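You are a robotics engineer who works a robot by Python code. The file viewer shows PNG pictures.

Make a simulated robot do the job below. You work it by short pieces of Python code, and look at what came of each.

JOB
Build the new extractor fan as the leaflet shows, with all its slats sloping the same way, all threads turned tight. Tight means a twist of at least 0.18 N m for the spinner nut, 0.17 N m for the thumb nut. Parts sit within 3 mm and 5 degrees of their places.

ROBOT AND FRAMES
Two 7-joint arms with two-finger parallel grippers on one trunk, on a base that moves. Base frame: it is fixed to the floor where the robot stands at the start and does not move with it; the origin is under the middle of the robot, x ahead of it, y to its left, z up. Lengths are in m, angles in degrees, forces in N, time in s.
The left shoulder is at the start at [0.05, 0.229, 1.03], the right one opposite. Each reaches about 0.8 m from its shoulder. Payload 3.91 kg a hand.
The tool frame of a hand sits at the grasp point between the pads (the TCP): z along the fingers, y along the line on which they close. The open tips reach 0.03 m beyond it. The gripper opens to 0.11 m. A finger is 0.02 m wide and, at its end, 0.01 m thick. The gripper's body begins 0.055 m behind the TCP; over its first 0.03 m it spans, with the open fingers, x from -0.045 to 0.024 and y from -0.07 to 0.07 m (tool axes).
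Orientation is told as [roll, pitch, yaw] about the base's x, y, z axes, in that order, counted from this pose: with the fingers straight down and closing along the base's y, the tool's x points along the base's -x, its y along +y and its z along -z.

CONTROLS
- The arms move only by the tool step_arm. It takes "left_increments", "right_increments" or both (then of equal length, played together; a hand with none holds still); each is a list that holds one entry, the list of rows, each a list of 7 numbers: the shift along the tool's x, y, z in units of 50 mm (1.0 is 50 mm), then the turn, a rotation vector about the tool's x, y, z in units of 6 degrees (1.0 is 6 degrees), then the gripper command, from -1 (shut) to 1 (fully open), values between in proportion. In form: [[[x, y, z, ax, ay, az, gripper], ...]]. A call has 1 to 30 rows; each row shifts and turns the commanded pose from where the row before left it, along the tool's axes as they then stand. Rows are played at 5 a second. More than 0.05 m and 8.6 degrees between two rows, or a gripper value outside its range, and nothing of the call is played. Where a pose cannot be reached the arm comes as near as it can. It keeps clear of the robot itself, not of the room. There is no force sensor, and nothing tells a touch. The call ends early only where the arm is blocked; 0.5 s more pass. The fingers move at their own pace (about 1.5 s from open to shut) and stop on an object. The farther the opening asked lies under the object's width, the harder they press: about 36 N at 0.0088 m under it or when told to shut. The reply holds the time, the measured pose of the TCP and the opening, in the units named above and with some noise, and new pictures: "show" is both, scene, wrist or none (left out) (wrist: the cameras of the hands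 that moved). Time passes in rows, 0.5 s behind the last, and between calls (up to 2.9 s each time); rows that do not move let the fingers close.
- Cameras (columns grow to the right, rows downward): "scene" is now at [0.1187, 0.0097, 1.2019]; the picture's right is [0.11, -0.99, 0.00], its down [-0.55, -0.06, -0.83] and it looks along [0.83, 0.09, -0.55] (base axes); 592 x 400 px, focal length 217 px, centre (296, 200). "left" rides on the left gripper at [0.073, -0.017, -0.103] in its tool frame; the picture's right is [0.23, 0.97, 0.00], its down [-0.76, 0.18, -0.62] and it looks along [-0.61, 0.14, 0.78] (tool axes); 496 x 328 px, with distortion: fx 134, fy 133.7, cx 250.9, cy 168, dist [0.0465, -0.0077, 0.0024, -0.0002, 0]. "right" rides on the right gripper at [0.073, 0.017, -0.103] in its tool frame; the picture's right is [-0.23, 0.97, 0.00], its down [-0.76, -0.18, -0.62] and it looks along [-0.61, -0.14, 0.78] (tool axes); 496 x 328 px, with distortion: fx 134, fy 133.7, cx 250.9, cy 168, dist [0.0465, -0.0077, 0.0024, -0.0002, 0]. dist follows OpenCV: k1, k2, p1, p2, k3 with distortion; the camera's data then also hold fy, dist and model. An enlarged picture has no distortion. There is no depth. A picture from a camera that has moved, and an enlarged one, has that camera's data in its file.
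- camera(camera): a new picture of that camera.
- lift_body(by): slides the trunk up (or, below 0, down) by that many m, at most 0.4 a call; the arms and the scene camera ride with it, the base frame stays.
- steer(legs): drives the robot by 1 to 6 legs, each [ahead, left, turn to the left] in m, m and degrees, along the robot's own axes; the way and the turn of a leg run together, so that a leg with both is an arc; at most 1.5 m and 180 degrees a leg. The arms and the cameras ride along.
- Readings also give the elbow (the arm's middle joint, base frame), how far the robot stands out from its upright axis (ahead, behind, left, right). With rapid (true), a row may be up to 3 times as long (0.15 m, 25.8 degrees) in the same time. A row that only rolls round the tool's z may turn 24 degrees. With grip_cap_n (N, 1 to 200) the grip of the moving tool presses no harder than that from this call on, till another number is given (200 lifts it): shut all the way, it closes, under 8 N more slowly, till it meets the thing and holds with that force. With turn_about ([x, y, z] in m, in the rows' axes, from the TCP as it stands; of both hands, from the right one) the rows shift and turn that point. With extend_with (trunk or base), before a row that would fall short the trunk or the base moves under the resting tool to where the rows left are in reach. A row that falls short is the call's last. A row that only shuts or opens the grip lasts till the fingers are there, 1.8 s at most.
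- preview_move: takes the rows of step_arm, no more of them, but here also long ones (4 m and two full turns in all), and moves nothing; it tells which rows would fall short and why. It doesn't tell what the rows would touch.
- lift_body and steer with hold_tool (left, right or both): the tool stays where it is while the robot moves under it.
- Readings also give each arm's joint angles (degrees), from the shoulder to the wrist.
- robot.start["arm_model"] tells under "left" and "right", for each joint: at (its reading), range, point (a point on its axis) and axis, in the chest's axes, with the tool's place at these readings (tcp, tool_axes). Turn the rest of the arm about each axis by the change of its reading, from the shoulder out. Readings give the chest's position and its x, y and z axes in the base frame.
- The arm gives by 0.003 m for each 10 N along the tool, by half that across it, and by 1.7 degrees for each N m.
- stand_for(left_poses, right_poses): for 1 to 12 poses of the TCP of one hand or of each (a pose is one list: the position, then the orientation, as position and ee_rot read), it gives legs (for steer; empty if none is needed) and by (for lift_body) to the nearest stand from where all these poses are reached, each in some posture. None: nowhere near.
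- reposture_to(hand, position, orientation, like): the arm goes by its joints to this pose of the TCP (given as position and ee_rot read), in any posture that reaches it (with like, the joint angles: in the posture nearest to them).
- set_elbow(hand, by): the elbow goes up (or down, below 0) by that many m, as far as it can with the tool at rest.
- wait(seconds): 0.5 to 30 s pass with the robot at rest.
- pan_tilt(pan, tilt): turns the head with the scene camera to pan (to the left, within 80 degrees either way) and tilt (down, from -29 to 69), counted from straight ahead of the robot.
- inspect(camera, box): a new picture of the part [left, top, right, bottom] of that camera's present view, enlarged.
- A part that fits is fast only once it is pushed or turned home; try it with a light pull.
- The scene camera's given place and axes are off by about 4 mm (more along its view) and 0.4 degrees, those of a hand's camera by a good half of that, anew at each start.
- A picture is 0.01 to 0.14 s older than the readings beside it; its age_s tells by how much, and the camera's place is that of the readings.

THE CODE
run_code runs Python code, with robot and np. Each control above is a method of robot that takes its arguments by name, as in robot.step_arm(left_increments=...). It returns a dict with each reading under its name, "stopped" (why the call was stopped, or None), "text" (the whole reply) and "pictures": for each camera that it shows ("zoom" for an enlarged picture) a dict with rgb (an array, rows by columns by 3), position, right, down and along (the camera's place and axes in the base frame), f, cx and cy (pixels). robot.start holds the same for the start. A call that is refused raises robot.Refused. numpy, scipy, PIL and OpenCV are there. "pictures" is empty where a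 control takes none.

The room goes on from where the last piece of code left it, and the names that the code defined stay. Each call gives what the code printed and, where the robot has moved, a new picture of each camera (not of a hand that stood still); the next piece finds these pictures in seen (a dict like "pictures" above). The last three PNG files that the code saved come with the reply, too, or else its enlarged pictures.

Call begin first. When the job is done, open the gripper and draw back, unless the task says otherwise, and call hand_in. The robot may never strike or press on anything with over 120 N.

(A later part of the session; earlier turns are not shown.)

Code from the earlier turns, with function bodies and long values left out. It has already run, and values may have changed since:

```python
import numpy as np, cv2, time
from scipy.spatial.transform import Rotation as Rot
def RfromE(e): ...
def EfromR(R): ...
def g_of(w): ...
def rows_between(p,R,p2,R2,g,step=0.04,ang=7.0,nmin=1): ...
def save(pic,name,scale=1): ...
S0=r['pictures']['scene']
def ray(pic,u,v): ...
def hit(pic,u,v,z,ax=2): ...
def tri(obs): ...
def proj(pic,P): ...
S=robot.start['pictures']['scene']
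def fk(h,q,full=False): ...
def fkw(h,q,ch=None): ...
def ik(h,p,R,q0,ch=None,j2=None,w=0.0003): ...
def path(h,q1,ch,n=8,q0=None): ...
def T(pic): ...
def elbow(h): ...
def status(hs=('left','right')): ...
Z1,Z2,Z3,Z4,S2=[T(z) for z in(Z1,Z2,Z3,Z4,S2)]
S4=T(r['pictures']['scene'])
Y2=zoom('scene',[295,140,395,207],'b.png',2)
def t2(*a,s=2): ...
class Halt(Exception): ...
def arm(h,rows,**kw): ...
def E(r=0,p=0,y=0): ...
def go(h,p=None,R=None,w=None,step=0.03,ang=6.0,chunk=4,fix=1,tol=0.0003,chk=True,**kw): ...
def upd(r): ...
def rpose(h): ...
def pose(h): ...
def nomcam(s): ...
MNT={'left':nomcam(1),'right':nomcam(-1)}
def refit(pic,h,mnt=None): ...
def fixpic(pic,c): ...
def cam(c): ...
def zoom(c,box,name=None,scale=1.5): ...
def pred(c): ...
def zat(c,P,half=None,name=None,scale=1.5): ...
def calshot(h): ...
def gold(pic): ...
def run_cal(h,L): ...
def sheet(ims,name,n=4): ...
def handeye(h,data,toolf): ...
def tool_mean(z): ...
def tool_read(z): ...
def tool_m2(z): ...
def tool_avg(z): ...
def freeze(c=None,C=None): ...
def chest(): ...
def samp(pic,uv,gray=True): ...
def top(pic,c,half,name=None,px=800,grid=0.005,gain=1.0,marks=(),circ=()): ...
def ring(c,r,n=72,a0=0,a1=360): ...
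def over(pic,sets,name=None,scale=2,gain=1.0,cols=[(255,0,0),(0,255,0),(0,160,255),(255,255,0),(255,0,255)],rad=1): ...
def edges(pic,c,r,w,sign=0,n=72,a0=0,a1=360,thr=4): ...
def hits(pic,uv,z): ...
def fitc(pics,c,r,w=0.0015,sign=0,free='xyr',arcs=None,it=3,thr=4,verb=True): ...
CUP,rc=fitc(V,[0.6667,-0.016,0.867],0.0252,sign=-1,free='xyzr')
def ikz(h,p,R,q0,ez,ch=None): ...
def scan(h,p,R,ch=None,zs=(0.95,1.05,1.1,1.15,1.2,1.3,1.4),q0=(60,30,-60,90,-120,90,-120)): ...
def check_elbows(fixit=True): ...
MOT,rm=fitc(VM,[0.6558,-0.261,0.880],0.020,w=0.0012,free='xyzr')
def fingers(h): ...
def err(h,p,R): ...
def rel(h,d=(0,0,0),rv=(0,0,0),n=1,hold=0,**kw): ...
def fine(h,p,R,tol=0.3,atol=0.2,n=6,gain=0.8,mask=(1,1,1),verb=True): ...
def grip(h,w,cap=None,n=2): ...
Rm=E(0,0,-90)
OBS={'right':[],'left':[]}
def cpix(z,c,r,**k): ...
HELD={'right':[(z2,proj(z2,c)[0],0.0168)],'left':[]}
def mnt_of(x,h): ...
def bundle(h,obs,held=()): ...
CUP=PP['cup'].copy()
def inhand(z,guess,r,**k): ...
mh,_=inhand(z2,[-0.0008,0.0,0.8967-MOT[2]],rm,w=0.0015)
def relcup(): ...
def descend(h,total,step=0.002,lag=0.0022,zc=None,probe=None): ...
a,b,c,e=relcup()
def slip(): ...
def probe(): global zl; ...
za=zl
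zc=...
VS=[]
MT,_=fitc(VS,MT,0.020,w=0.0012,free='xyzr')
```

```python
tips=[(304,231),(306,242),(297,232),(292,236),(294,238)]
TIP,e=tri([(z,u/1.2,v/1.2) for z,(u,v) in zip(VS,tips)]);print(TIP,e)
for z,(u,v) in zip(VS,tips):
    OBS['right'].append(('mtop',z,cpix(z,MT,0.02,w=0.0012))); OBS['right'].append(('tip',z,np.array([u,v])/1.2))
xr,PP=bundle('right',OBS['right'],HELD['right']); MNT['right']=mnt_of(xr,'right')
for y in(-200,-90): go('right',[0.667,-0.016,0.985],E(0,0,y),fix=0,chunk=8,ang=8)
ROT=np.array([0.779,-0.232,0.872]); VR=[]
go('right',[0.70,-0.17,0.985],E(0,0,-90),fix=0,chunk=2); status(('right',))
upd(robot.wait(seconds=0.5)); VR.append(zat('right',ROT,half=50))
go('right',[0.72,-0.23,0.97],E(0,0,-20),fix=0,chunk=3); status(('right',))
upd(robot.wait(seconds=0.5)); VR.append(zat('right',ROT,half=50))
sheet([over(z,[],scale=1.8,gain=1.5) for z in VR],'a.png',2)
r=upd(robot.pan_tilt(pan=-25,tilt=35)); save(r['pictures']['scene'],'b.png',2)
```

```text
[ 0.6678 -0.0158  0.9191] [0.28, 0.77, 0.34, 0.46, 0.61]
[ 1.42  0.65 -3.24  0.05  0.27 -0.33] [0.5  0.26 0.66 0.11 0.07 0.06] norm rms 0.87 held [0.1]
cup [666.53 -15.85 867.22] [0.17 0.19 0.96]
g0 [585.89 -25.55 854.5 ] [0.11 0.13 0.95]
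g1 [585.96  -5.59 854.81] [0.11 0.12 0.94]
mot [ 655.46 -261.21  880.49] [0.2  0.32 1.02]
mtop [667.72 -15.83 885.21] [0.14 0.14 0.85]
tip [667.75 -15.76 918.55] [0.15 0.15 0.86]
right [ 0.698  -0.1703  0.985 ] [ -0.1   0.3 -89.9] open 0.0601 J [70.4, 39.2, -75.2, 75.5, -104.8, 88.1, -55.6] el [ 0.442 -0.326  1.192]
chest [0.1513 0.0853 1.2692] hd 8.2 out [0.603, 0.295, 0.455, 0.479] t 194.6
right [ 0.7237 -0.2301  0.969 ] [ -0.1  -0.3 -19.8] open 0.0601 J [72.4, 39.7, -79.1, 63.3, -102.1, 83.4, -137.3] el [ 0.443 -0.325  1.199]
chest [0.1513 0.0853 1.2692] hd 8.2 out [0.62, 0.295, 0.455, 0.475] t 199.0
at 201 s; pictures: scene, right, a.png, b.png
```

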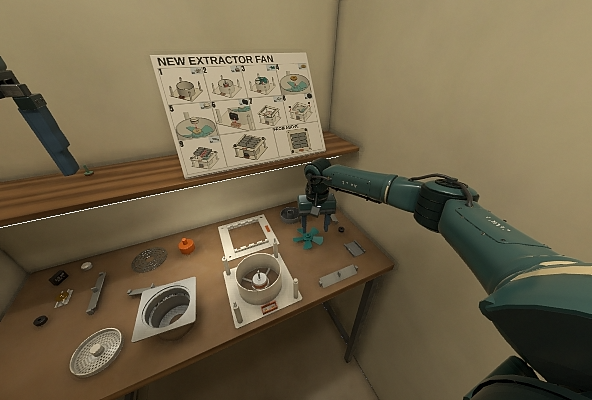

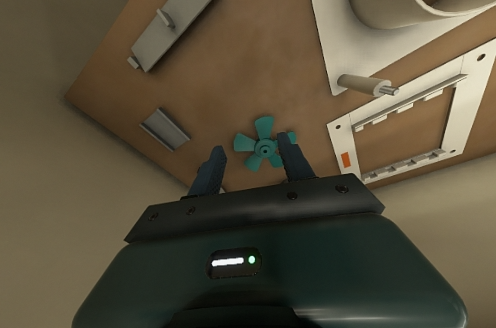

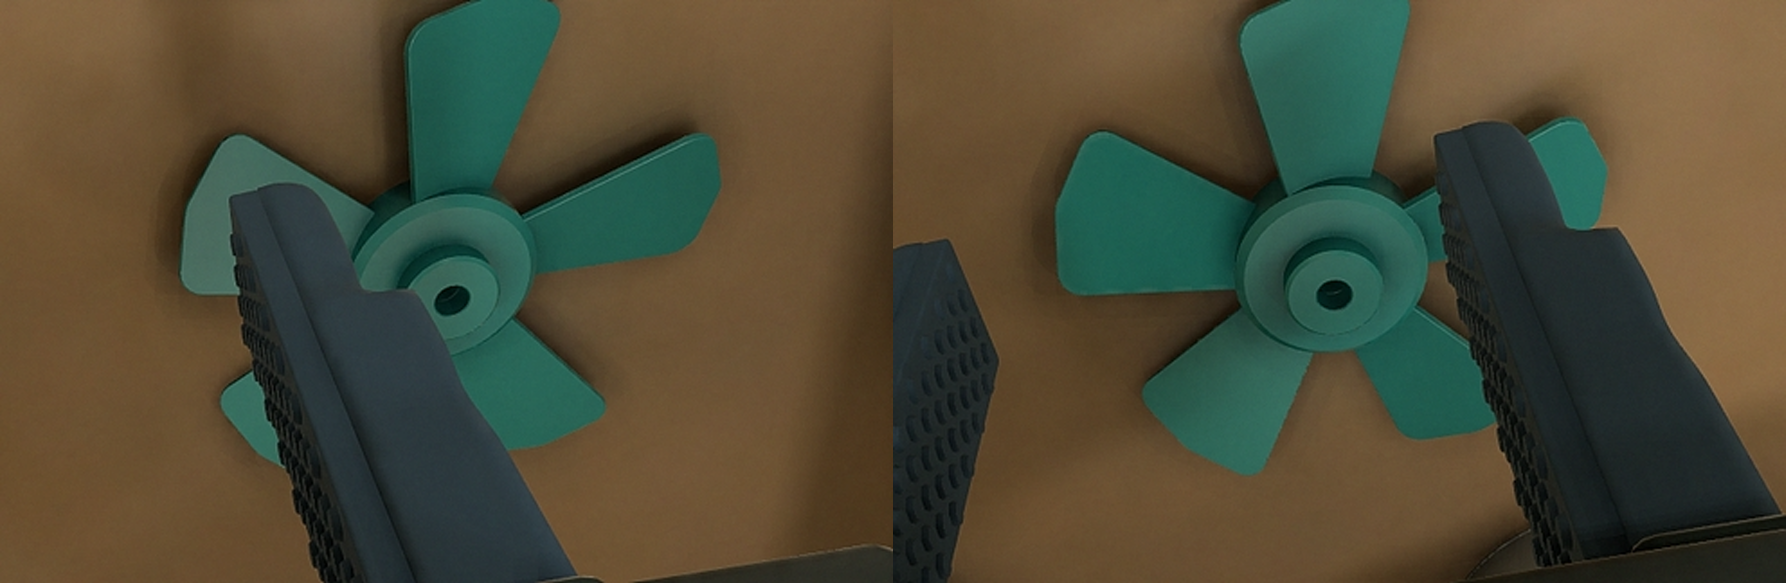

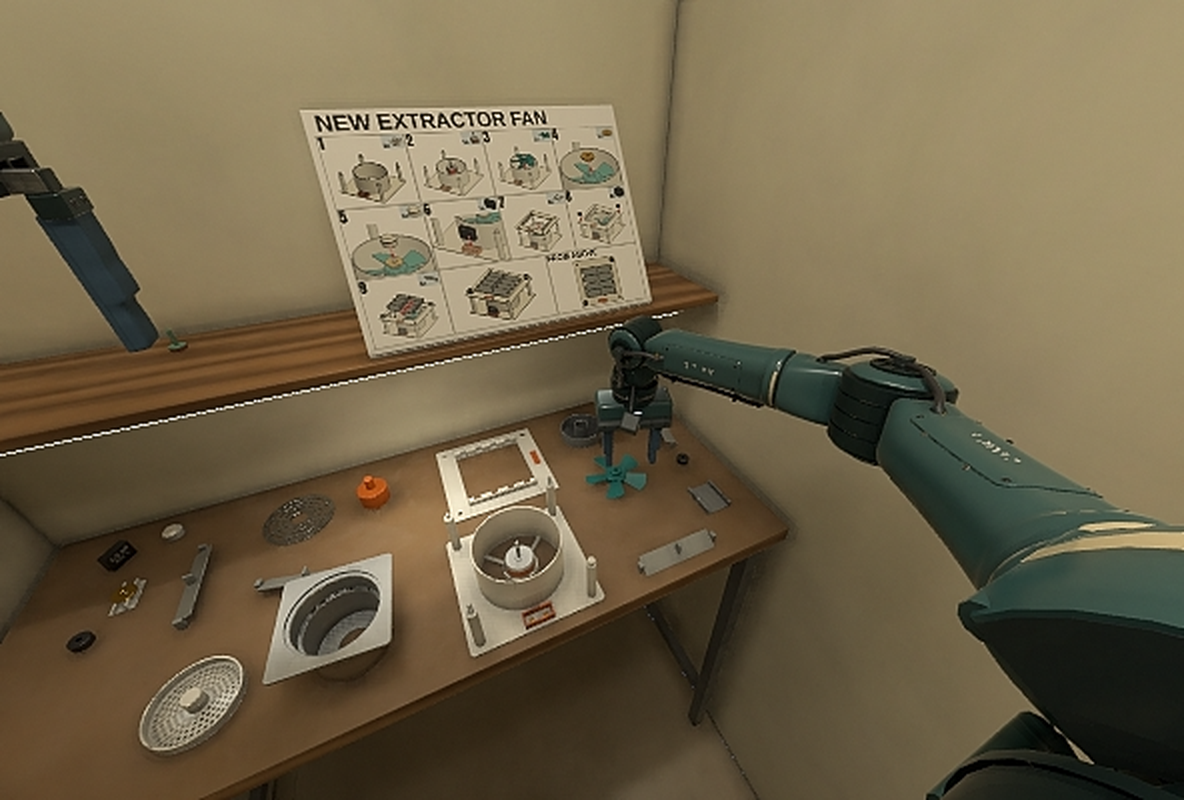

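```python
RH,e=tri([(VR[0],452/1.8,300/1.8),(VR[1],(1334-893)/1.8,295/1.8)]);print(RH,e)
RB,rb=fitc(VR,RH,0.008,w=0.0012,free='xyzr')
print(t2((Z2,1071,552),(Y2,1139,542)))
over(VR[1],[ring(RB,rb),ring(RB-[0,0,0.006],rb),ring(RB-[0,0,0.007],0.014),ring(RB-[0,0,0.009],0.016)],'a.png',scale=3,gain=1.6)
r=upd(robot.pan_tilt(pan=0,tilt=40)); S5=T(r['pictures']['scene'])
sh=zat('scene',[0.815,0.25,1.15],name='b.png',scale=2)
print({k:v for k,v in sh.items() if k!='rgb'})
S_=T(S);S0_=T(S0)
ims=[]
for p in(S_,S0_,S2,S4):
    u,v=proj(p,[0.815,0.25,1.15])[0];u=int(u);v=int(v)
    ims.append(cv2.resize(p['rgb'][v-20:v+20,u-15:u+15],None,fx=12,fy=12,interpolation=cv2.INTER_CUBIC));print(u-15,v-20)
sheet(ims,'c.png',4)
```

```text
[ 0.7794 -0.2341  0.8709] [0.21, 0.21]
circle mm [ 778.74 -233.49  871.86    9.37] n [49, 61] mad 0.148
(array([ 0.7784, -0.2432,  0.876 ]), [0.3, 0.3])
{'position': array([0.2672, 0.085 , 1.4316]), 'right': array([-0.0021, -1.    ,  0.    ]), 'down': array([-0.6433,  0.0014, -0.7656]), 'along': array([ 0.7656, -0.0017, -0.6433]), 'f': 1296.6, 'cx': 654.2, 'cy': 495.5, 'age_s': 0.044, 'T': True}
178 59
159 215
213 58
216 81
at 202 s; pictures: scene, a.png, b.png, c.png
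```

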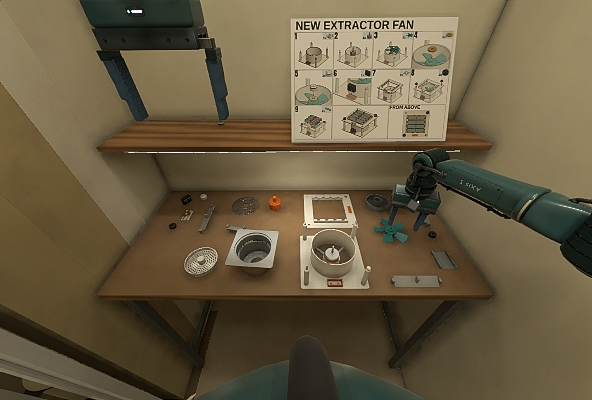

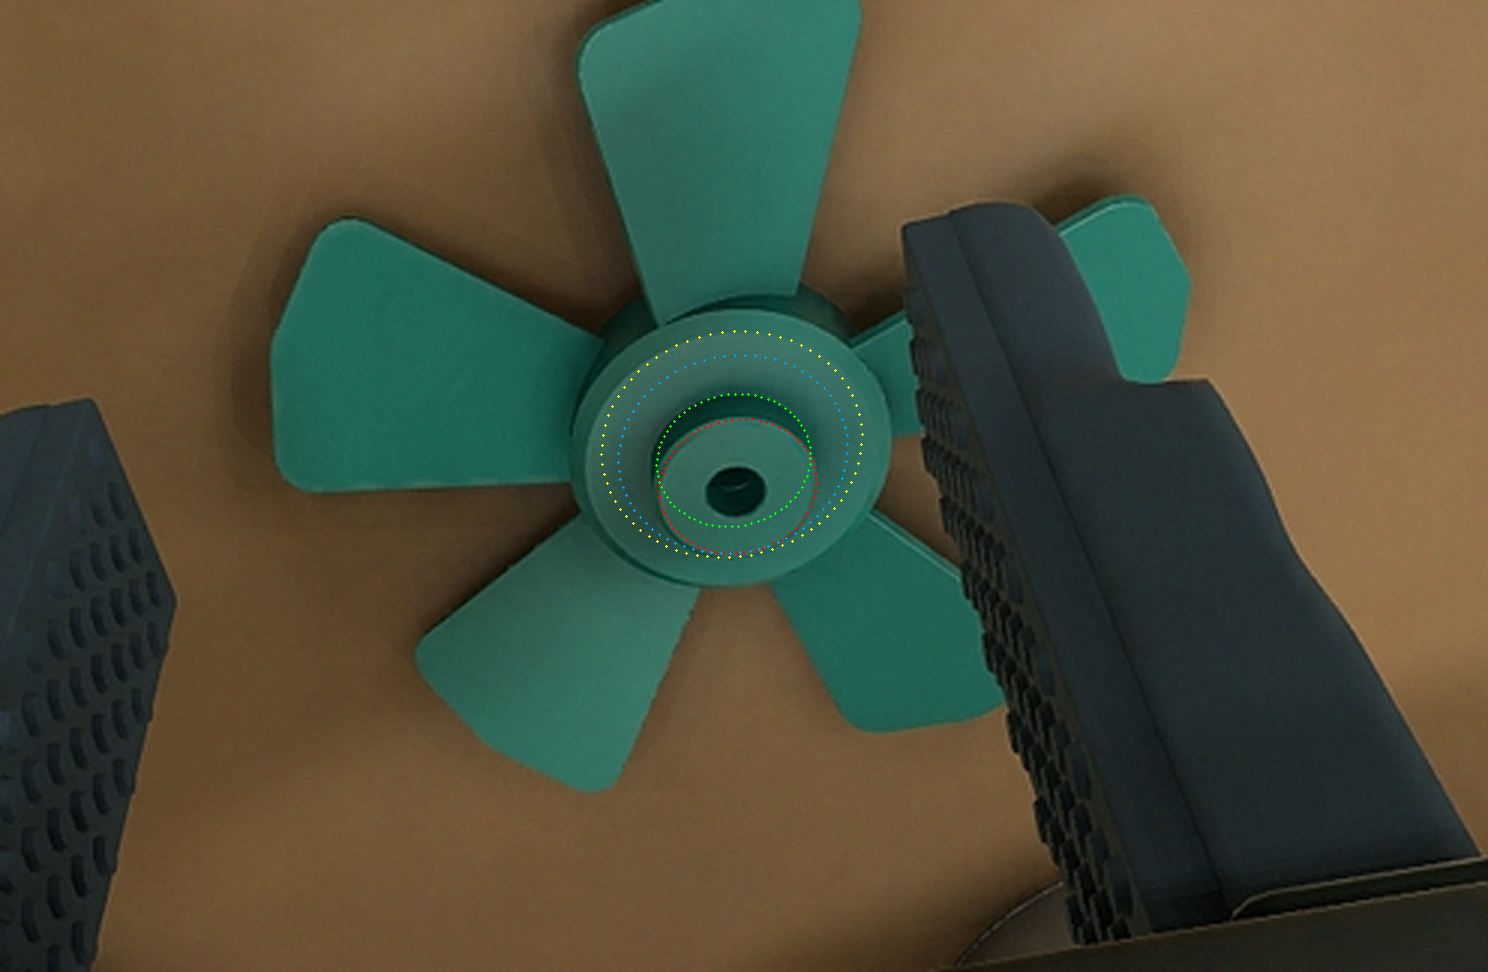

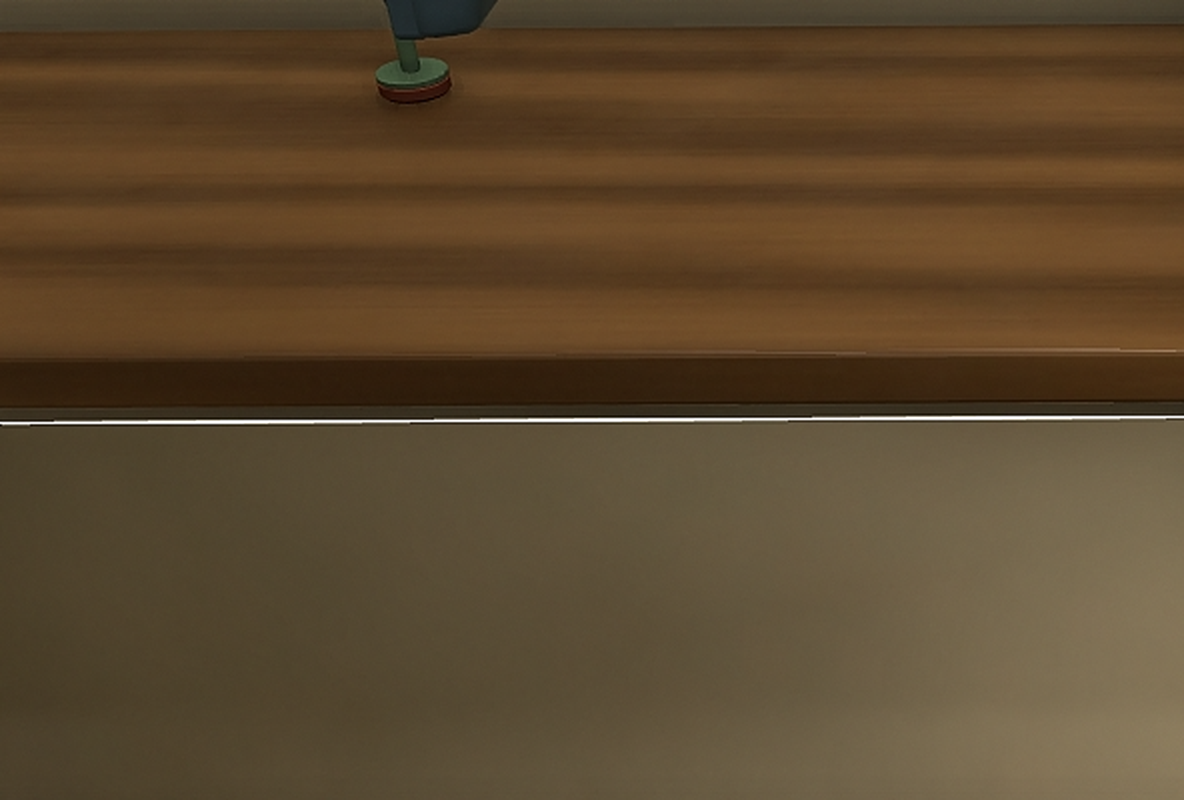

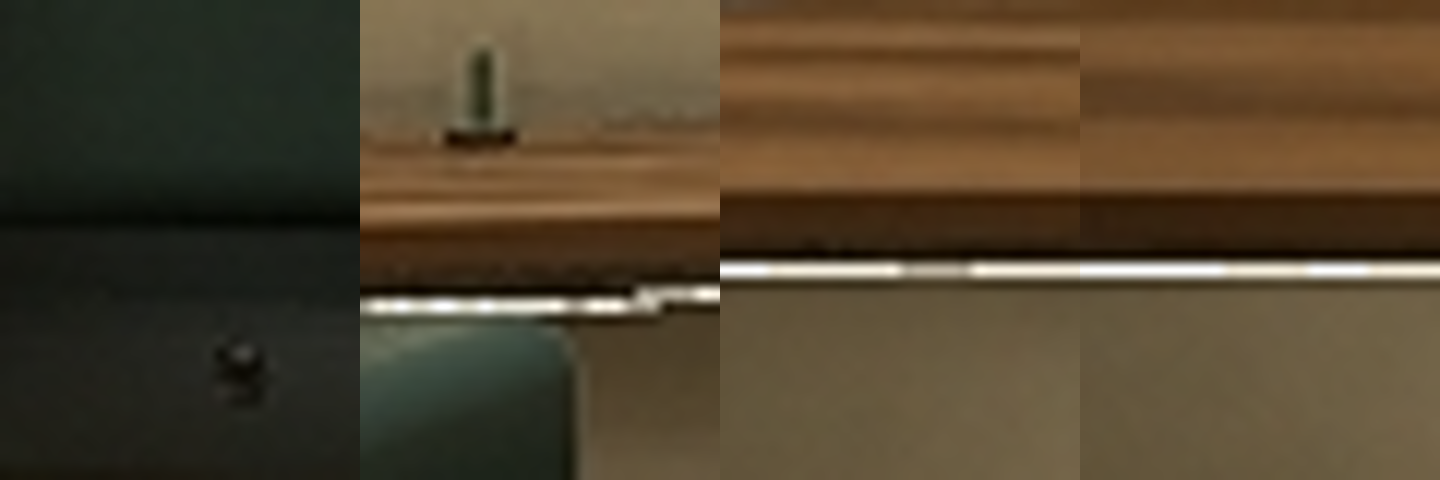

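```python
def line2(obs):
    A=[];b=[]
    for p,u,v in obs:
        o,d=ray(p,u,v);n=np.array([-d[2],d[0]]);n/=np.linalg.norm(n);A.append(n);b.append(n@o[[0,2]])
    x=np.linalg.lstsq(np.array(A),np.array(b),rcond=None)[0];return x,(np.array(A)@x-b)*1000
print('top edge',line2([(S0_,174,215+222/12),(S2,228,58+193/12),(S4,231,81+193/12),(sh,296,355/2)]))
print('bottom edge',line2([(S0_,174,215+272/12),(sh,296,404/2)]))
print('LED',line2([(S0_,174,215+310/12),(S2,228,58+274/12),(S4,231,81+274/12),(sh,296,423/2)]))
scan('right',[0.779,-0.2335,0.897],E(0,0,-90),zs=(1.05,1.1,1.15,1.2))
```

```text
top edge (array([0.8323, 1.154 ]), array([ 0.4015, -1.0619, -0.2251,  0.8985]))
bottom edge (array([0.8309, 1.141 ]), array([-0., -0.]))
LED (array([0.8463, 1.1291]), array([ 0.4389, -1.115 , -0.2957,  0.9853]))
right [0.779, -0.2335, 0.897] [  0.   0. -90.]
    [  70.   11.  -55.    8. -123.   74.  -95.] err 0.3 0.3 el [ 0.494 -0.19   1.176] wr [ 0.778 -0.233  1.087]
    [  71.   12.  -60.    8. -119.   74.  -95.] err 0.3 0.3 el [ 0.494 -0.19   1.177] wr [ 0.778 -0.233  1.087]
    [  71.   12.  -64.    8. -115.   74.  -95.] err 0.3 0.3 el [ 0.494 -0.189  1.177] wr [ 0.778 -0.233  1.087]
    [  71.   12.  -64.    7. -114.   74.  -95.] err 0.3 0.3 el [ 0.494 -0.189  1.177] wr [ 0.778 -0.233  1.087]
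at 202 s; pictures: none, as the robot has not moved
```

```python
src12=r'''
def shelf_gap(h,p,R):
    """clearance of the wrist hub and hand camera from the shelf, in m"""
    p=np.array(p);out=[]
    for c,rad in((p-R[:,2]*0.19,0.052),(p+R@[0.073,0,-0.103],0.035),(p+R@[-0.01,0.05,-0.09],0.04),(p+R@[-0.01,-0.05,-0.09],0.04)):
        d=[np.hypot(max(u0-c[0],0),max(z0-c[2],c[2]-z1,0)) for u0,z0,z1 in((0.818,1.138,1.5),(0.832,1.125,1.2))]
        out.append(min(d)-rad)
    return min(out)
_go=go
def go(h,p=None,R=None,**kw):
    p0,R_0=pose(h);p1=p0 if p is None else np.array(p,float);R1=R_0 if R is None else R
    rv=Rot.from_matrix(R_0.T@R1).as_rotvec()
    g=min(shelf_gap(h,p0+(p1-p0)*t,R_0@Rot.from_rotvec(rv*t).as_matrix()) for t in np.linspace(0.05,1,20))
    if g<0.004: raise Halt('shelf gap %.3f'%g)
    kw.setdefault('fix',0)
    return _go(h,p,R,**kw)
'''
open('lib.py','a').write(src12); exec(src12)
go('right',[0.72,-0.17,0.96],E(0,0,-60),chunk=3)
for i in range(2):
    r=upd(robot.lift_body(by=-0.06,hold_tool='right')); status(('right',)); check_elbows()
print(shelf_gap('right',[0.779,-0.2335,0.897],Rm),shelf_gap('right',[0.779,-0.2335,0.91],Rm),shelf_gap('right',[0.75,-0.2335,0.93],Rm))
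scan('right',[0.779,-0.2335,0.897],E(0,0,-90),zs=(1.05,1.1,1.15,1.2))
```

```text
right [ 0.7201 -0.1699  0.9613] [  0.2   0.1 -59.9] open 0.0601 J [74.6, 36.2, -74.4, 69.9, -103.7, 91.4, -88.4] el [ 0.455 -0.311  1.151]
chest [0.1513 0.0853 1.2119] hd 8.2 out [0.63, 0.295, 0.456, 0.465] t 206.5
right [ 0.72   -0.1697  0.9613] [  0.2   0.1 -59.8] open 0.0601 J [80.2, 36.6, -72.9, 71.2, -101.1, 97.8, -87.6] el [ 0.458 -0.312  1.113]
chest [0.1513 0.0853 1.1521] hd 8.2 out [0.629, 0.295, 0.456, 0.468] t 208.0
0.012202803677097994 0.002451813560247741 0.018342021580275793
right [0.779, -0.2335, 0.897] [  0.   0. -90.]
    [  67.   18.  -28.   39. -147.  100.  -88.] err 0.0 0.0 el [ 0.481 -0.233  1.05 ] wr [ 0.779 -0.233  1.087]
    [  78.   27.  -74.   39. -105.   88.  -80.] err 0.0 0.0 el [ 0.481 -0.269  1.1  ] wr [ 0.779 -0.233  1.087]
    [  91.   26. -113.   39.  -71.   77.  -80.] err 0.0 0.0 el [ 0.487 -0.266  1.15 ] wr [ 0.779 -0.233  1.087]
    [ 100.   20. -147.   39.  -39.   68.  -86.] err 0.0 0.0 el [ 0.495 -0.239  1.185] wr [ 0.779 -0.233  1.087]
at 208 s; pictures: scene, right, left
```

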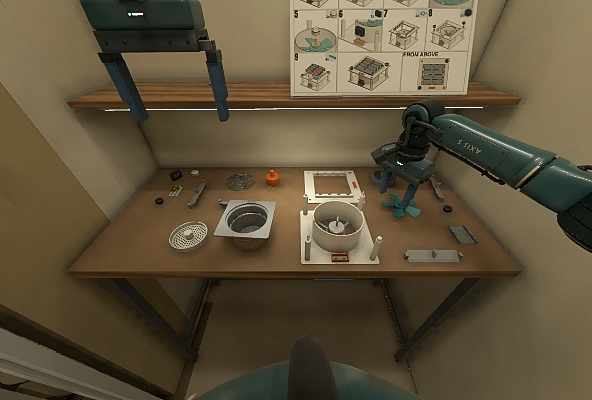

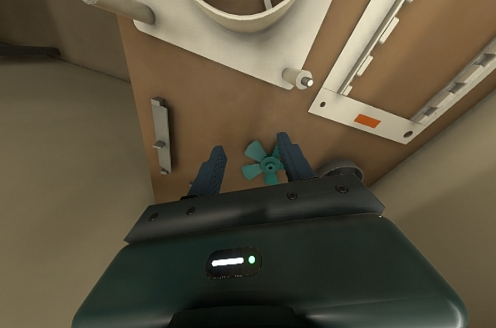

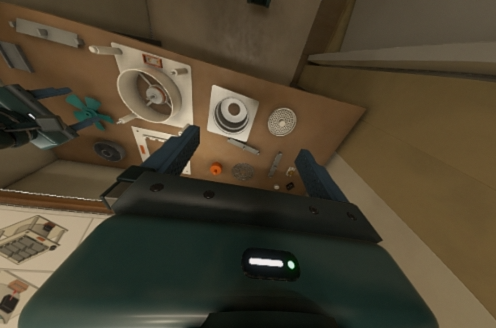

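```python
Rr=E(0,0,-20); ax=Rr@np.array([-1.,0,0])
RB=np.array([0.7790,-0.2338,0.8715])
p1=RB-ax*0.04; p1[2]=0.915
go('right',p1,Rr,w=0.04,chunk=4,step=0.015); upd(robot.wait(seconds=0.5)); status(('right',))
z=zat('right',RB); RB1,_=fitc([z],RB,0.0094,w=0.001); VR.append(z)
RB,rb=fitc(VR,RB1,0.0094,w=0.001,free='xyzr')
p,R=pose('right'); w=p-R[:,2]*0.19
s=zat('scene',w); d=(w-s['position']);d/=np.linalg.norm(d);e1=np.cross(d,[0,0,1]);e1/=np.linalg.norm(e1);e2=np.cross(d,e1)
a=np.linspace(0,6.28,60)[:,None]
over(s,[w+0.052*(np.cos(a)*e1+np.sin(a)*e2),w[None]],'a.png',scale=1.5,gain=1.5)
over(z,[ring(RB,rb),fingers('right')],'b.png',scale=2,gain=1.5)
```

```text
right [ 0.7394 -0.2202  0.9149] [ -0.    0.1 -20.5] open 0.0402 J [78.0, 37.2, -76.0, 60.9, -101.5, 91.2, -137.2] el [ 0.455 -0.315  1.105]
chest [0.1513 0.0853 1.152 ] hd 8.2 out [0.637, 0.295, 0.456, 0.465] t 210.9
circle mm [ 778.39 -234.6   871.5     9.78] n [70] mad 0.076
circle mm [ 778.34 -233.79  872.09    9.65] n [49, 71, 67] mad 0.175
at 211 s; pictures: scene, right, a.png, b.png
```

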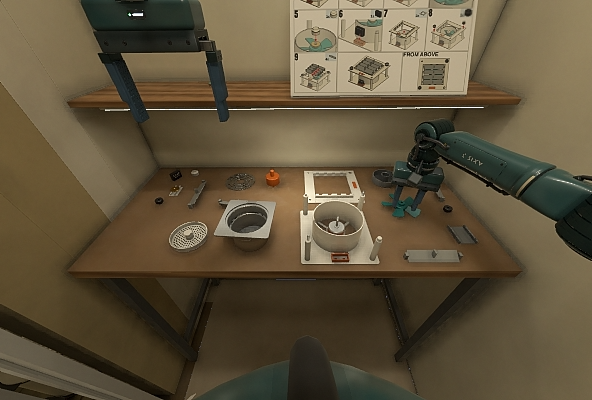

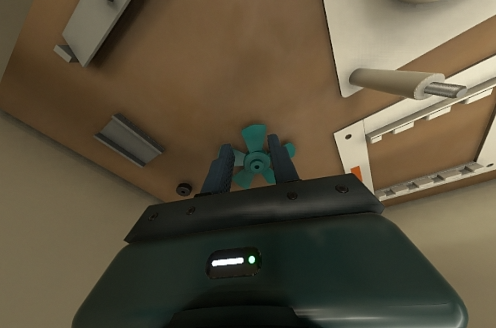

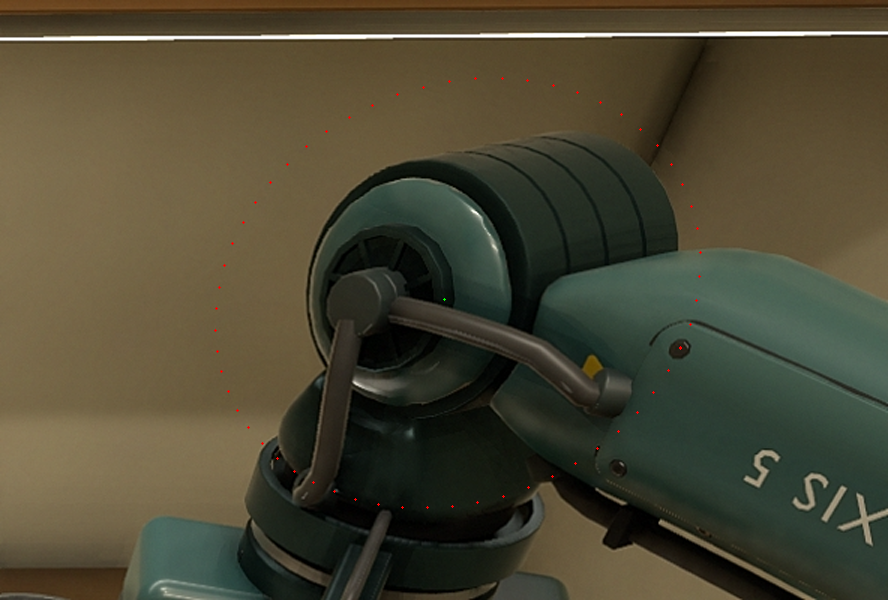

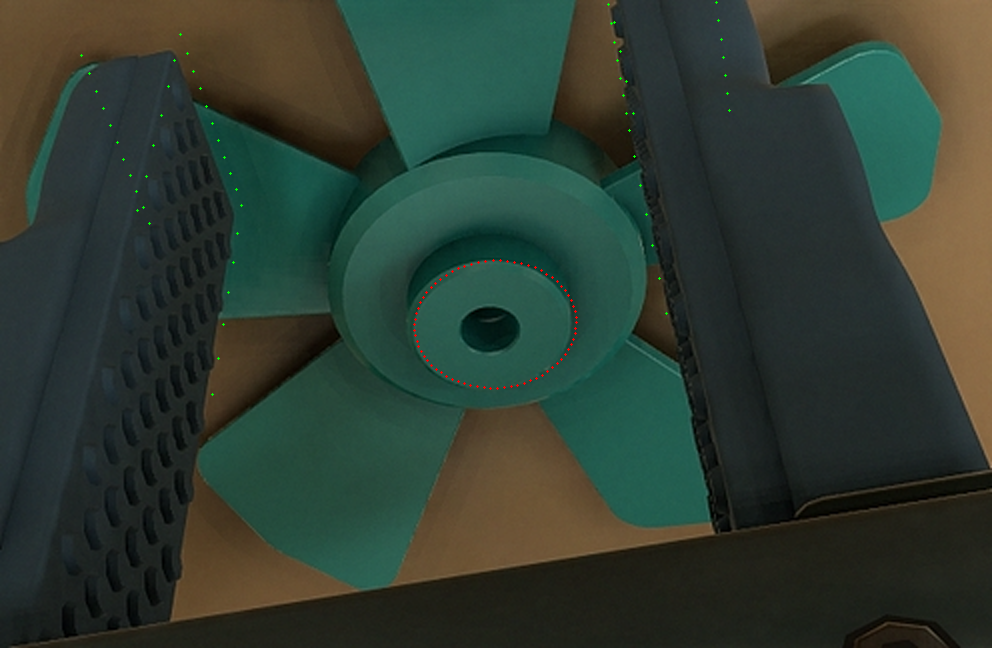

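```python
RB=np.array([0.7784,-0.2344,0.872])
p2=RB-ax*0.02;p2[2]=0.906; go('right',p2,Rr,w=0.032,step=0.01)
p3=RB.copy();p3[2]=0.904; go('right',p3,Rr,step=0.007); fine('right',p3,Rr,tol=0.7,atol=0.35,n=3,gain=0.6)
z=zat('right',RB); c,_=fitc([z],RB,0.0095,w=0.0012); p,R=pose('right'); print('rel',R.T@(c-p)*1000)
d=c-p; d[2]=0.897-p[2]; rel('right',d,n=3,hold=1); status(('right',))
z=zat('right',RB); c,_=fitc([z],RB,0.0095,w=0.0012); p,R=pose('right'); print('rel',R.T@(c-p)*1000)
over(z,[ring(c,0.0095),fingers('right')],'a.png',scale=2,gain=1.5)
s=zat('scene',RB,name='b.png')
```

```text
fine 2 [0.27 0.29 0.41] [ 0.08  0.52 -0.01]
circle mm [ 778.78 -234.81  872.      9.69] n [71] mad 0.062
rel [-0.369   0.048  31.5995]
right [ 0.7794 -0.2356  0.8985] [  0.1  -0.5 -19.9] open 0.0319 J [79.3, 27.9, -76.8, 39.6, -102.4, 87.4, -149.3] el [ 0.481 -0.274  1.104]
chest [0.1513 0.0853 1.152 ] hd 8.2 out [0.676, 0.295, 0.456, 0.419] t 215.3
circle mm [ 779.24 -234.75  872.      9.74] n [70] mad 0.073
rel [ 0.6877  0.6755 26.5226]
at 215 s; pictures: scene, right, a.png, b.png
```

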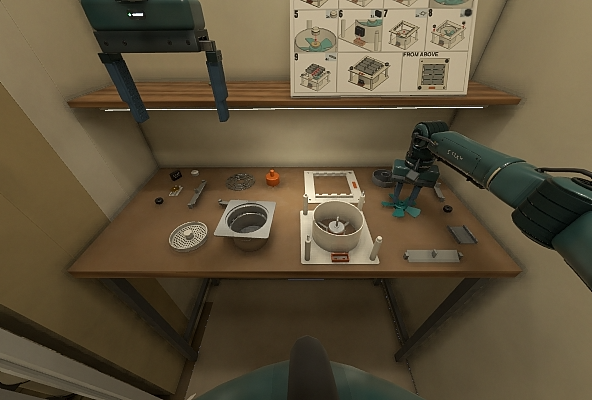

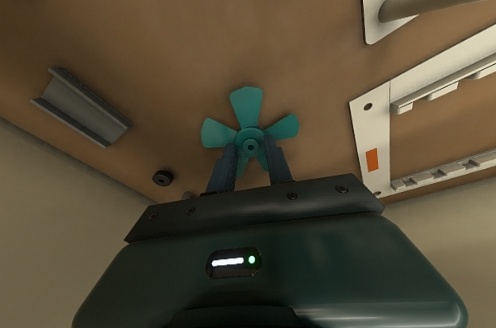

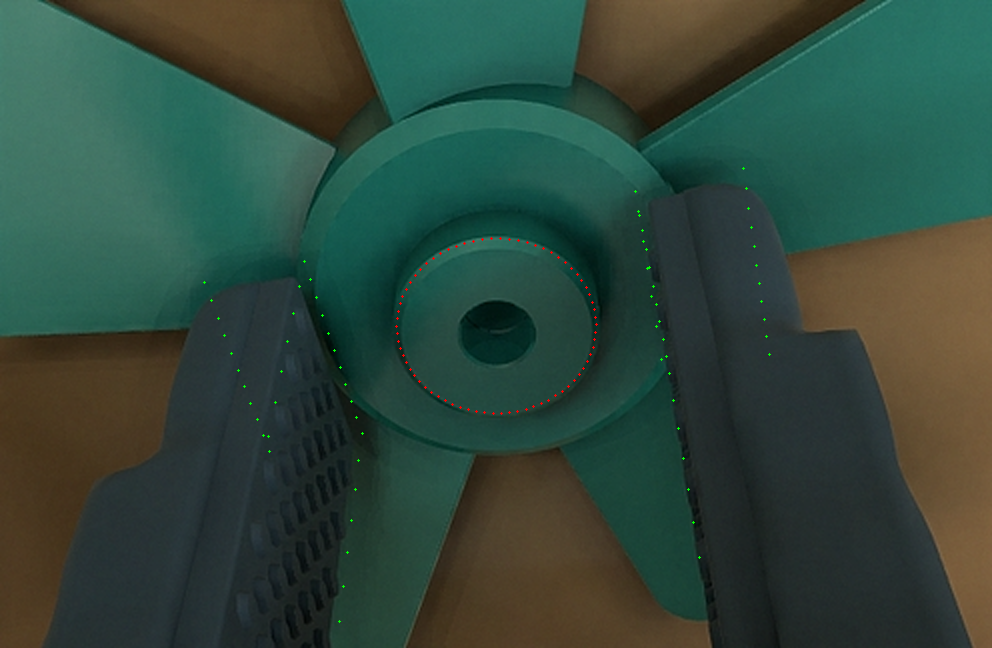

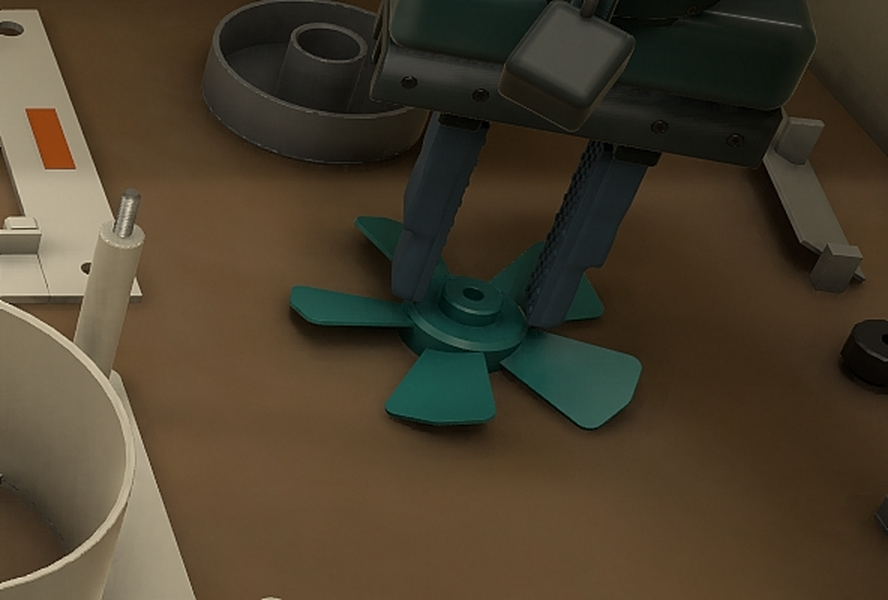

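```python
grip('right',0.025,n=2)
rel('right',[-0.0003,0.0006,0],rv=(0,0.3,0),hold=1)
zc=descend('right',0.007,step=0.001,lag=0.0018,zc=0.8975)
z=zat('right',RB); c,_=fitc([z],RB,0.0095,w=0.0012); p,R=pose('right'); print('rel',R.T@(c-p)*1000)
over(z,[ring(c,0.0095),fingers('right')],'a.png',scale=2,gain=1.5)
s=zat('scene',RB,name='b.png')
```

```text
opening 0.0252
cmd 896.5 [ 779.5 -235.6  896.4] [ -0.1   0.  -19.9] lag -0.1 0.0252 
cmd 895.5 [ 780.6 -233.4  896.7] [ -0.    0.1 -19.8] lag 1.2 0.0252 
cmd 894.5 [ 779.7 -233.4  895.4] [ -0.    0.1 -20. ] lag 0.9 0.0252 
cmd 893.5 [ 779.4 -234.9  893. ] [ -0.    0.1 -20. ] lag -0.5 0.0252 
cmd 892.5 [ 779.4 -233.8  893.2] [  0.    0.1 -19.9] lag 0.7 0.0252 
cmd 891.5 [ 779.9 -233.2  893.2] [  0.1   0.  -19.9] lag 1.7 0.0252 
cmd 890.5 [ 779.7 -233.2  892.2] [  0.1   0.  -19.9] lag 1.7 0.0252 
circle mm [ 778.71 -233.64  872.      9.64] n [70] mad 0.068
rel [ 0.7832 -0.8252 20.198 ]
at 221 s; pictures: scene, right, a.png, b.png
```

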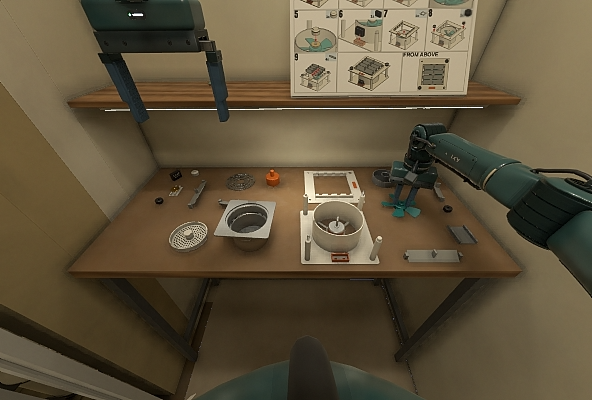

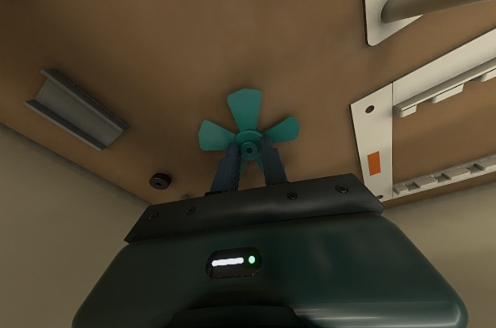

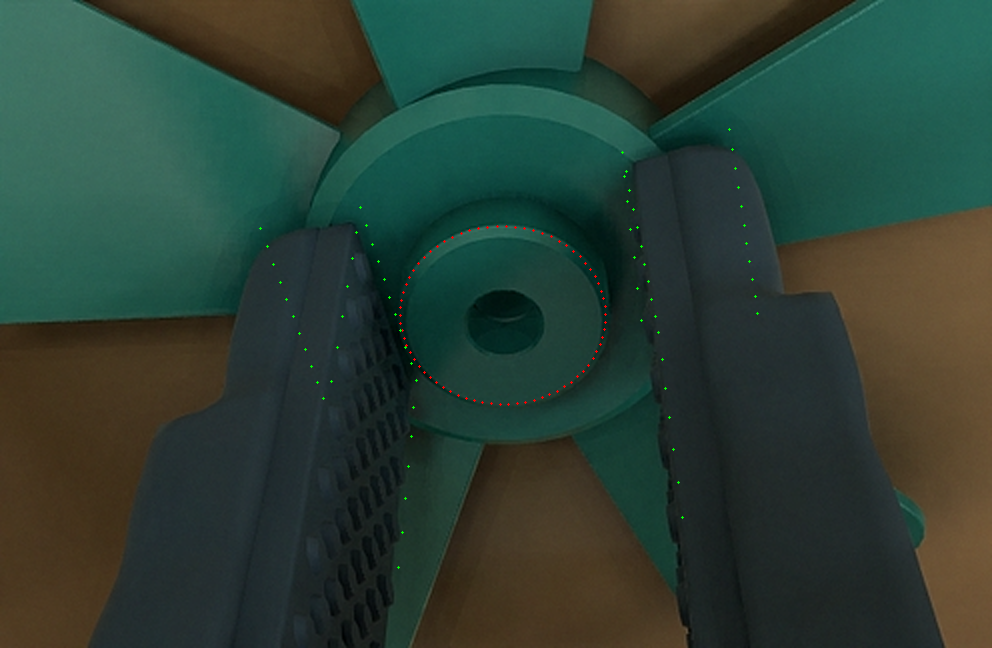

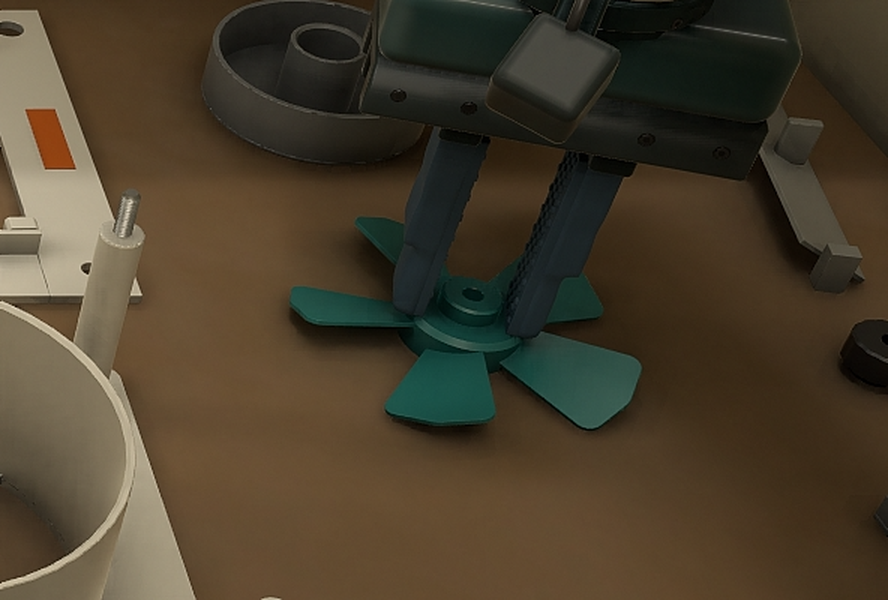

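```python
rel('right',[-0.0005,-0.0004,0.0028],hold=1); status(('right',))
grip('right',0,cap=30,n=3); pg,Rg=pose('right'); status(('right',))
z=zat('right',RB); c,_=fitc([z],RB,0.0096,w=0.0012); rh=Rg.T@(c-pg); print('in hand',rh*1000)
rel('right',[0,0,0.008],n=2)
go('right',[0.74,-0.225,0.912],Rr,step=0.012)
go('right',[0.70,-0.21,0.96],Rr,step=0.015)
go('right',[0.68,-0.19,1.005],Rr,step=0.015); status(('right',))
p,R=pose('right'); z=zat('right',p+R@rh); z['hand']='right'; rh2,_=inhand(z,rh,0.0096,w=0.0012); hh,rhole=inhand(z,rh,0.0038,w=0.0012,sign=1)
over(z,[ring(p+R@rh2,0.0096),ring(p+R@hh,rhole)],'a.png',scale=2,gain=1.5)
```

```text
right [ 0.7792 -0.234   0.8929] [ -0.1   0.1 -19.9] open 0.0252 J [79.0, 27.0, -77.0, 38.1, -102.3, 87.3, -149.9] el [ 0.481 -0.267  1.106]
chest [0.1513 0.0853 1.152 ] hd 8.2 out [0.676, 0.295, 0.456, 0.414] t 221.2
opening 0.0185
right [ 0.7794 -0.2333  0.8934] [  0.    0.1 -19.9] open 0.0185 J [79.0, 27.0, -76.9, 38.2, -102.3, 87.3, -149.8] el [ 0.48  -0.265  1.102]
chest [0.1513 0.0853 1.152 ] hd 8.2 out [0.676, 0.295, 0.456, 0.414] t 222.3
circle mm [ 778.74 -233.42  872.      9.5 ] n [69] mad 0.297
in hand [ 0.5472 -0.3634 21.3597]
right [ 0.6811 -0.1889  1.0044] [ -0.1   0.  -19.8] open 0.0185 J [69.2, 38.2, -47.8, 82.7, -111.8, 115.3, -126.8] el [ 0.442 -0.323  1.074]
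chest [0.1513 0.0853 1.1505] hd 8.2 out [0.578, 0.295, 0.456, 0.483] t 229.2
circle mm [ -0.63   0.41 -21.36   9.67] n [67] mad 0.052
circle mm [  0.01   0.35 -21.36   3.69] n [72] mad 0.041
at 229 s; pictures: scene, right, a.png
```

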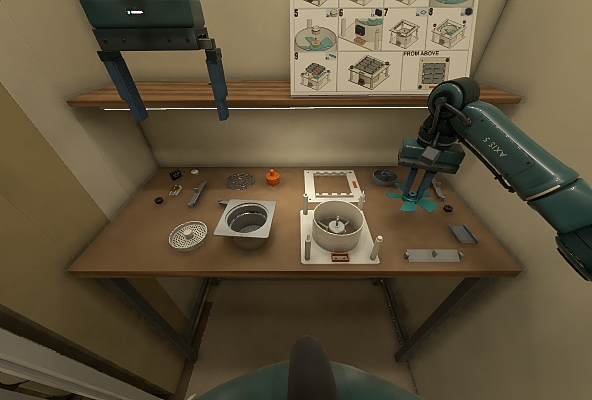

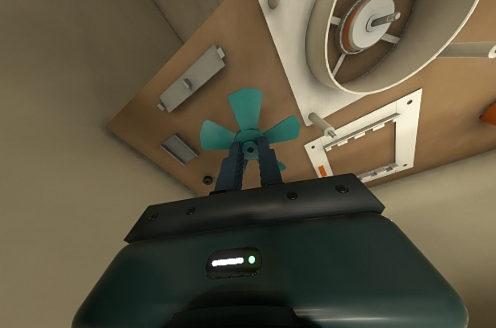

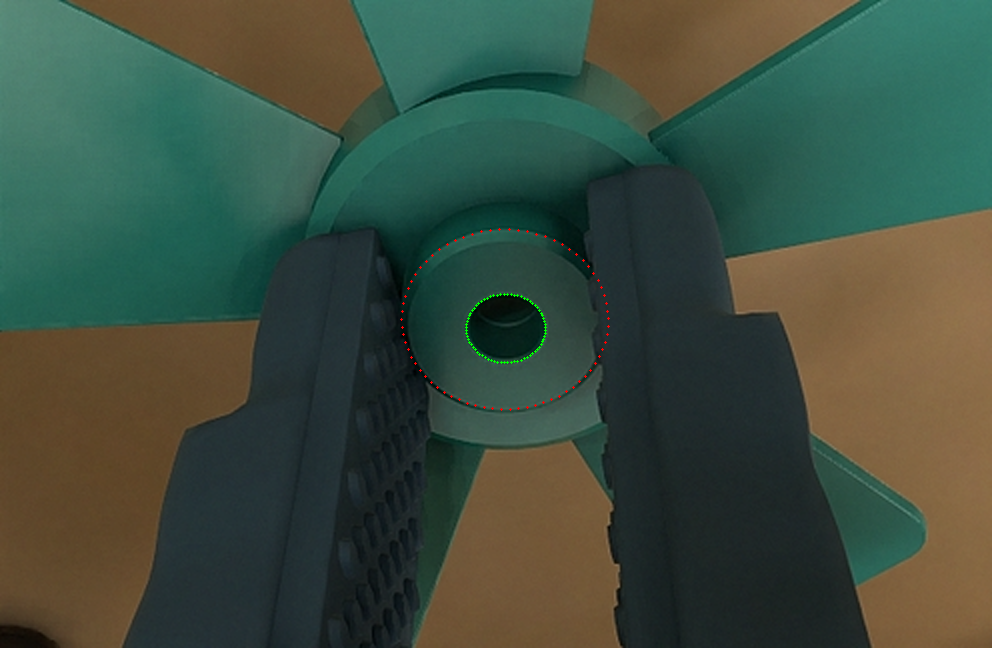

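```python
TIP=PP['tip'].copy(); MT=PP['mtop'].copy()
r=upd(robot.lift_body(by=0.06,hold_tool='right')); check_elbows()
go('right',[0.69,-0.016,1.005],Rr,step=0.025,chunk=3); upd(robot.wait(seconds=0.5)); status(('right',))
za=zat('right',MT+[0,0,0.015]); c,_=fitc([za],MT,0.02,w=0.0015,free='xy')
zb=zat('right',MT+[0,0,0.025],half=75)
sheet([over(za,[ring(c,0.02),ring(TIP,0.002,12)],scale=1.8,gain=1.3),over(zb,[ring([*c[:2],0.915],0.063)],scale=1.8,gain=1.3)],'a.png',2)
```

```text
right [ 0.6901 -0.0141  1.0055] [ -0.    0.1 -20. ] open 0.0185 J [74.9, 19.8, -68.4, 75.6, -108.1, 101.8, -108.9] el [ 0.492 -0.232  1.141]
chest [0.1513 0.0853 1.2109] hd 8.2 out [0.587, 0.295, 0.456, 0.389] t 233.8
circle mm [667.68 -15.66 885.21  20.  ] n [26] mad 0.083
at 234 s; pictures: scene, right, left, a.png
```

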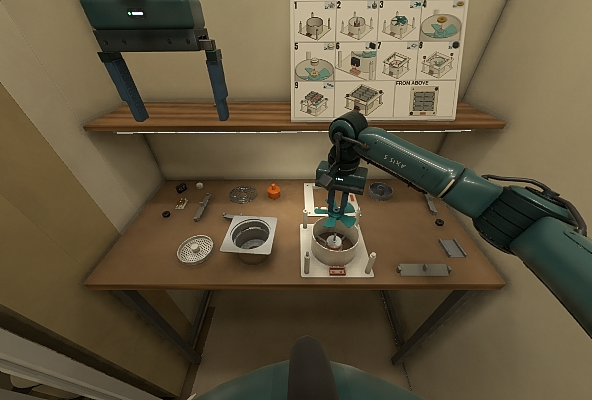

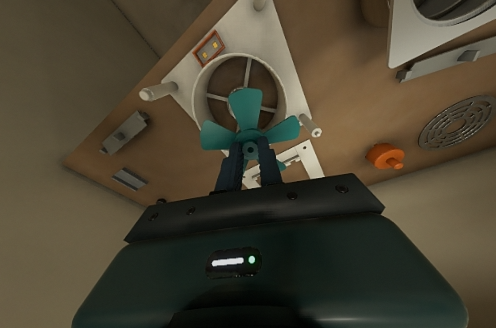

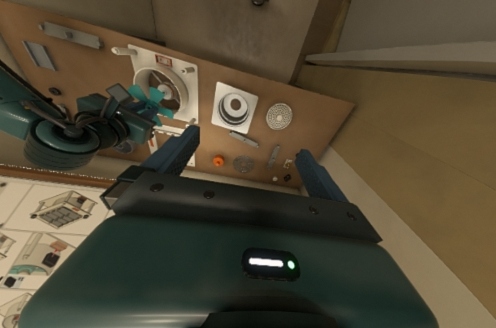

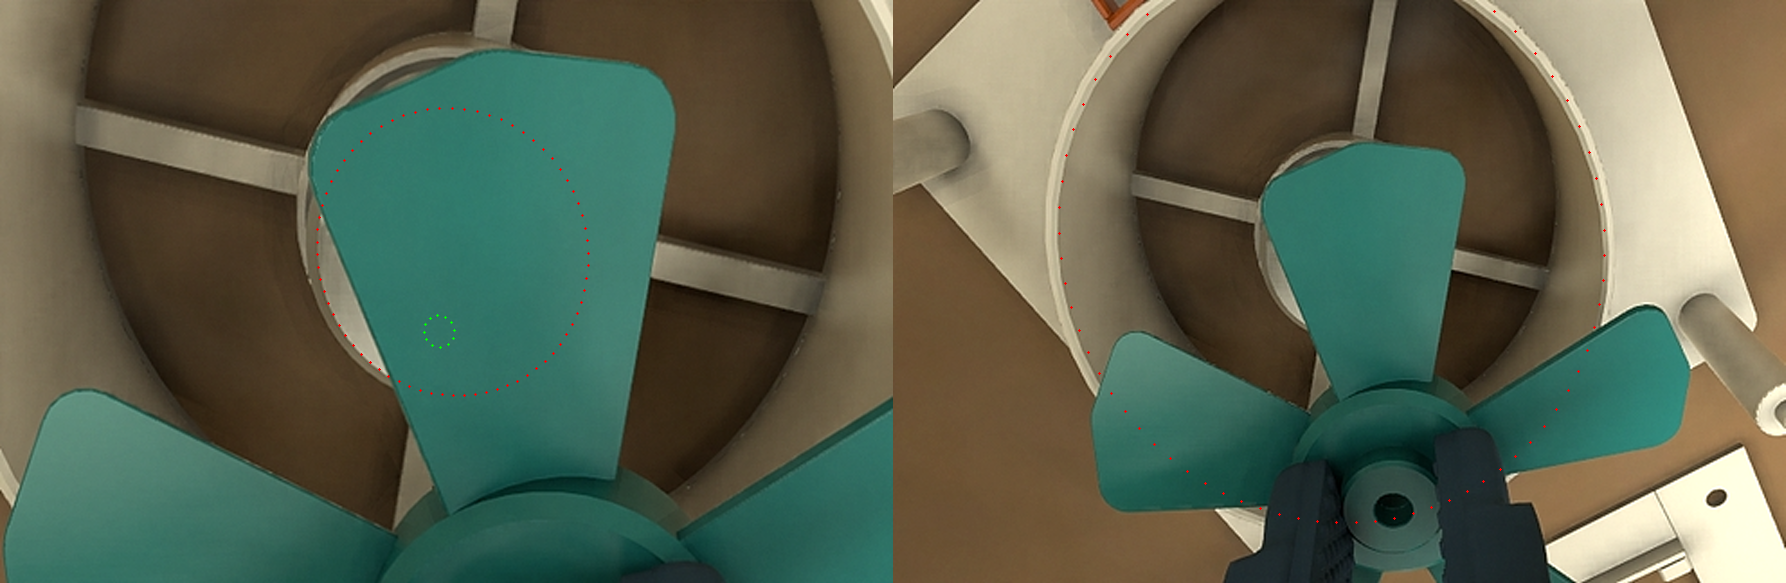

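```python
src13=r'''
def settle(h,p,R,n=4,tol=0.45,mask=(1,1,1),verb=True):
    """a few damped corrections; the arm sticks by about half a mm"""
    for i in range(n):
        e,a=err(h,p,R);e=e*np.array(mask)
        if np.abs(e).max()>8 or np.abs(a).max()>4: raise Halt('far %s %s'%(e,a))
        if np.abs(e[:2]).max()<tol and abs(e[2])<0.9 and np.abs(a).max()<0.35: break
        r=rel(h,e/1000*(0.8 if i==0 else 0.5),a*0.6,hold=1)
        if r['stopped']: raise Halt(r['stopped'])
    e,a=err(h,p,R)
    if verb: print('settle',i,e.round(2),a.round(2))
'''
open('lib.py','a').write(src13); exec(src13)
tg=TIP-Rr@hh; 
go('right',[tg[0],tg[1],0.98],Rr,step=0.012); settle('right',[tg[0],tg[1],0.98],Rr)
go('right',[tg[0],tg[1],0.967],Rr,step=0.006); settle('right',[tg[0],tg[1],0.967],Rr)
zb=zat('right',[TIP[0]-0.02,TIP[1],0.915],half=95); 
DU,rd=fitc([zb],[*TIP[:2],0.915],0.0642,w=0.0012,sign=1,free='xy')
over(zb,[ring(DU,rd)],'a.png',scale=2)
s=zat('scene',TIP,name='b.png')
```

```text
settle 2 [-0.24  0.08  0.5 ] [0.05 0.14 0.21]
settle 3 [ 0.5  -0.29 -0.07] [-0.04 -0.1  -0.15]
circle mm [668.83 -16.43 915.    64.2 ] n [58] mad 0.178
at 239 s; pictures: scene, right, a.png, b.png
```

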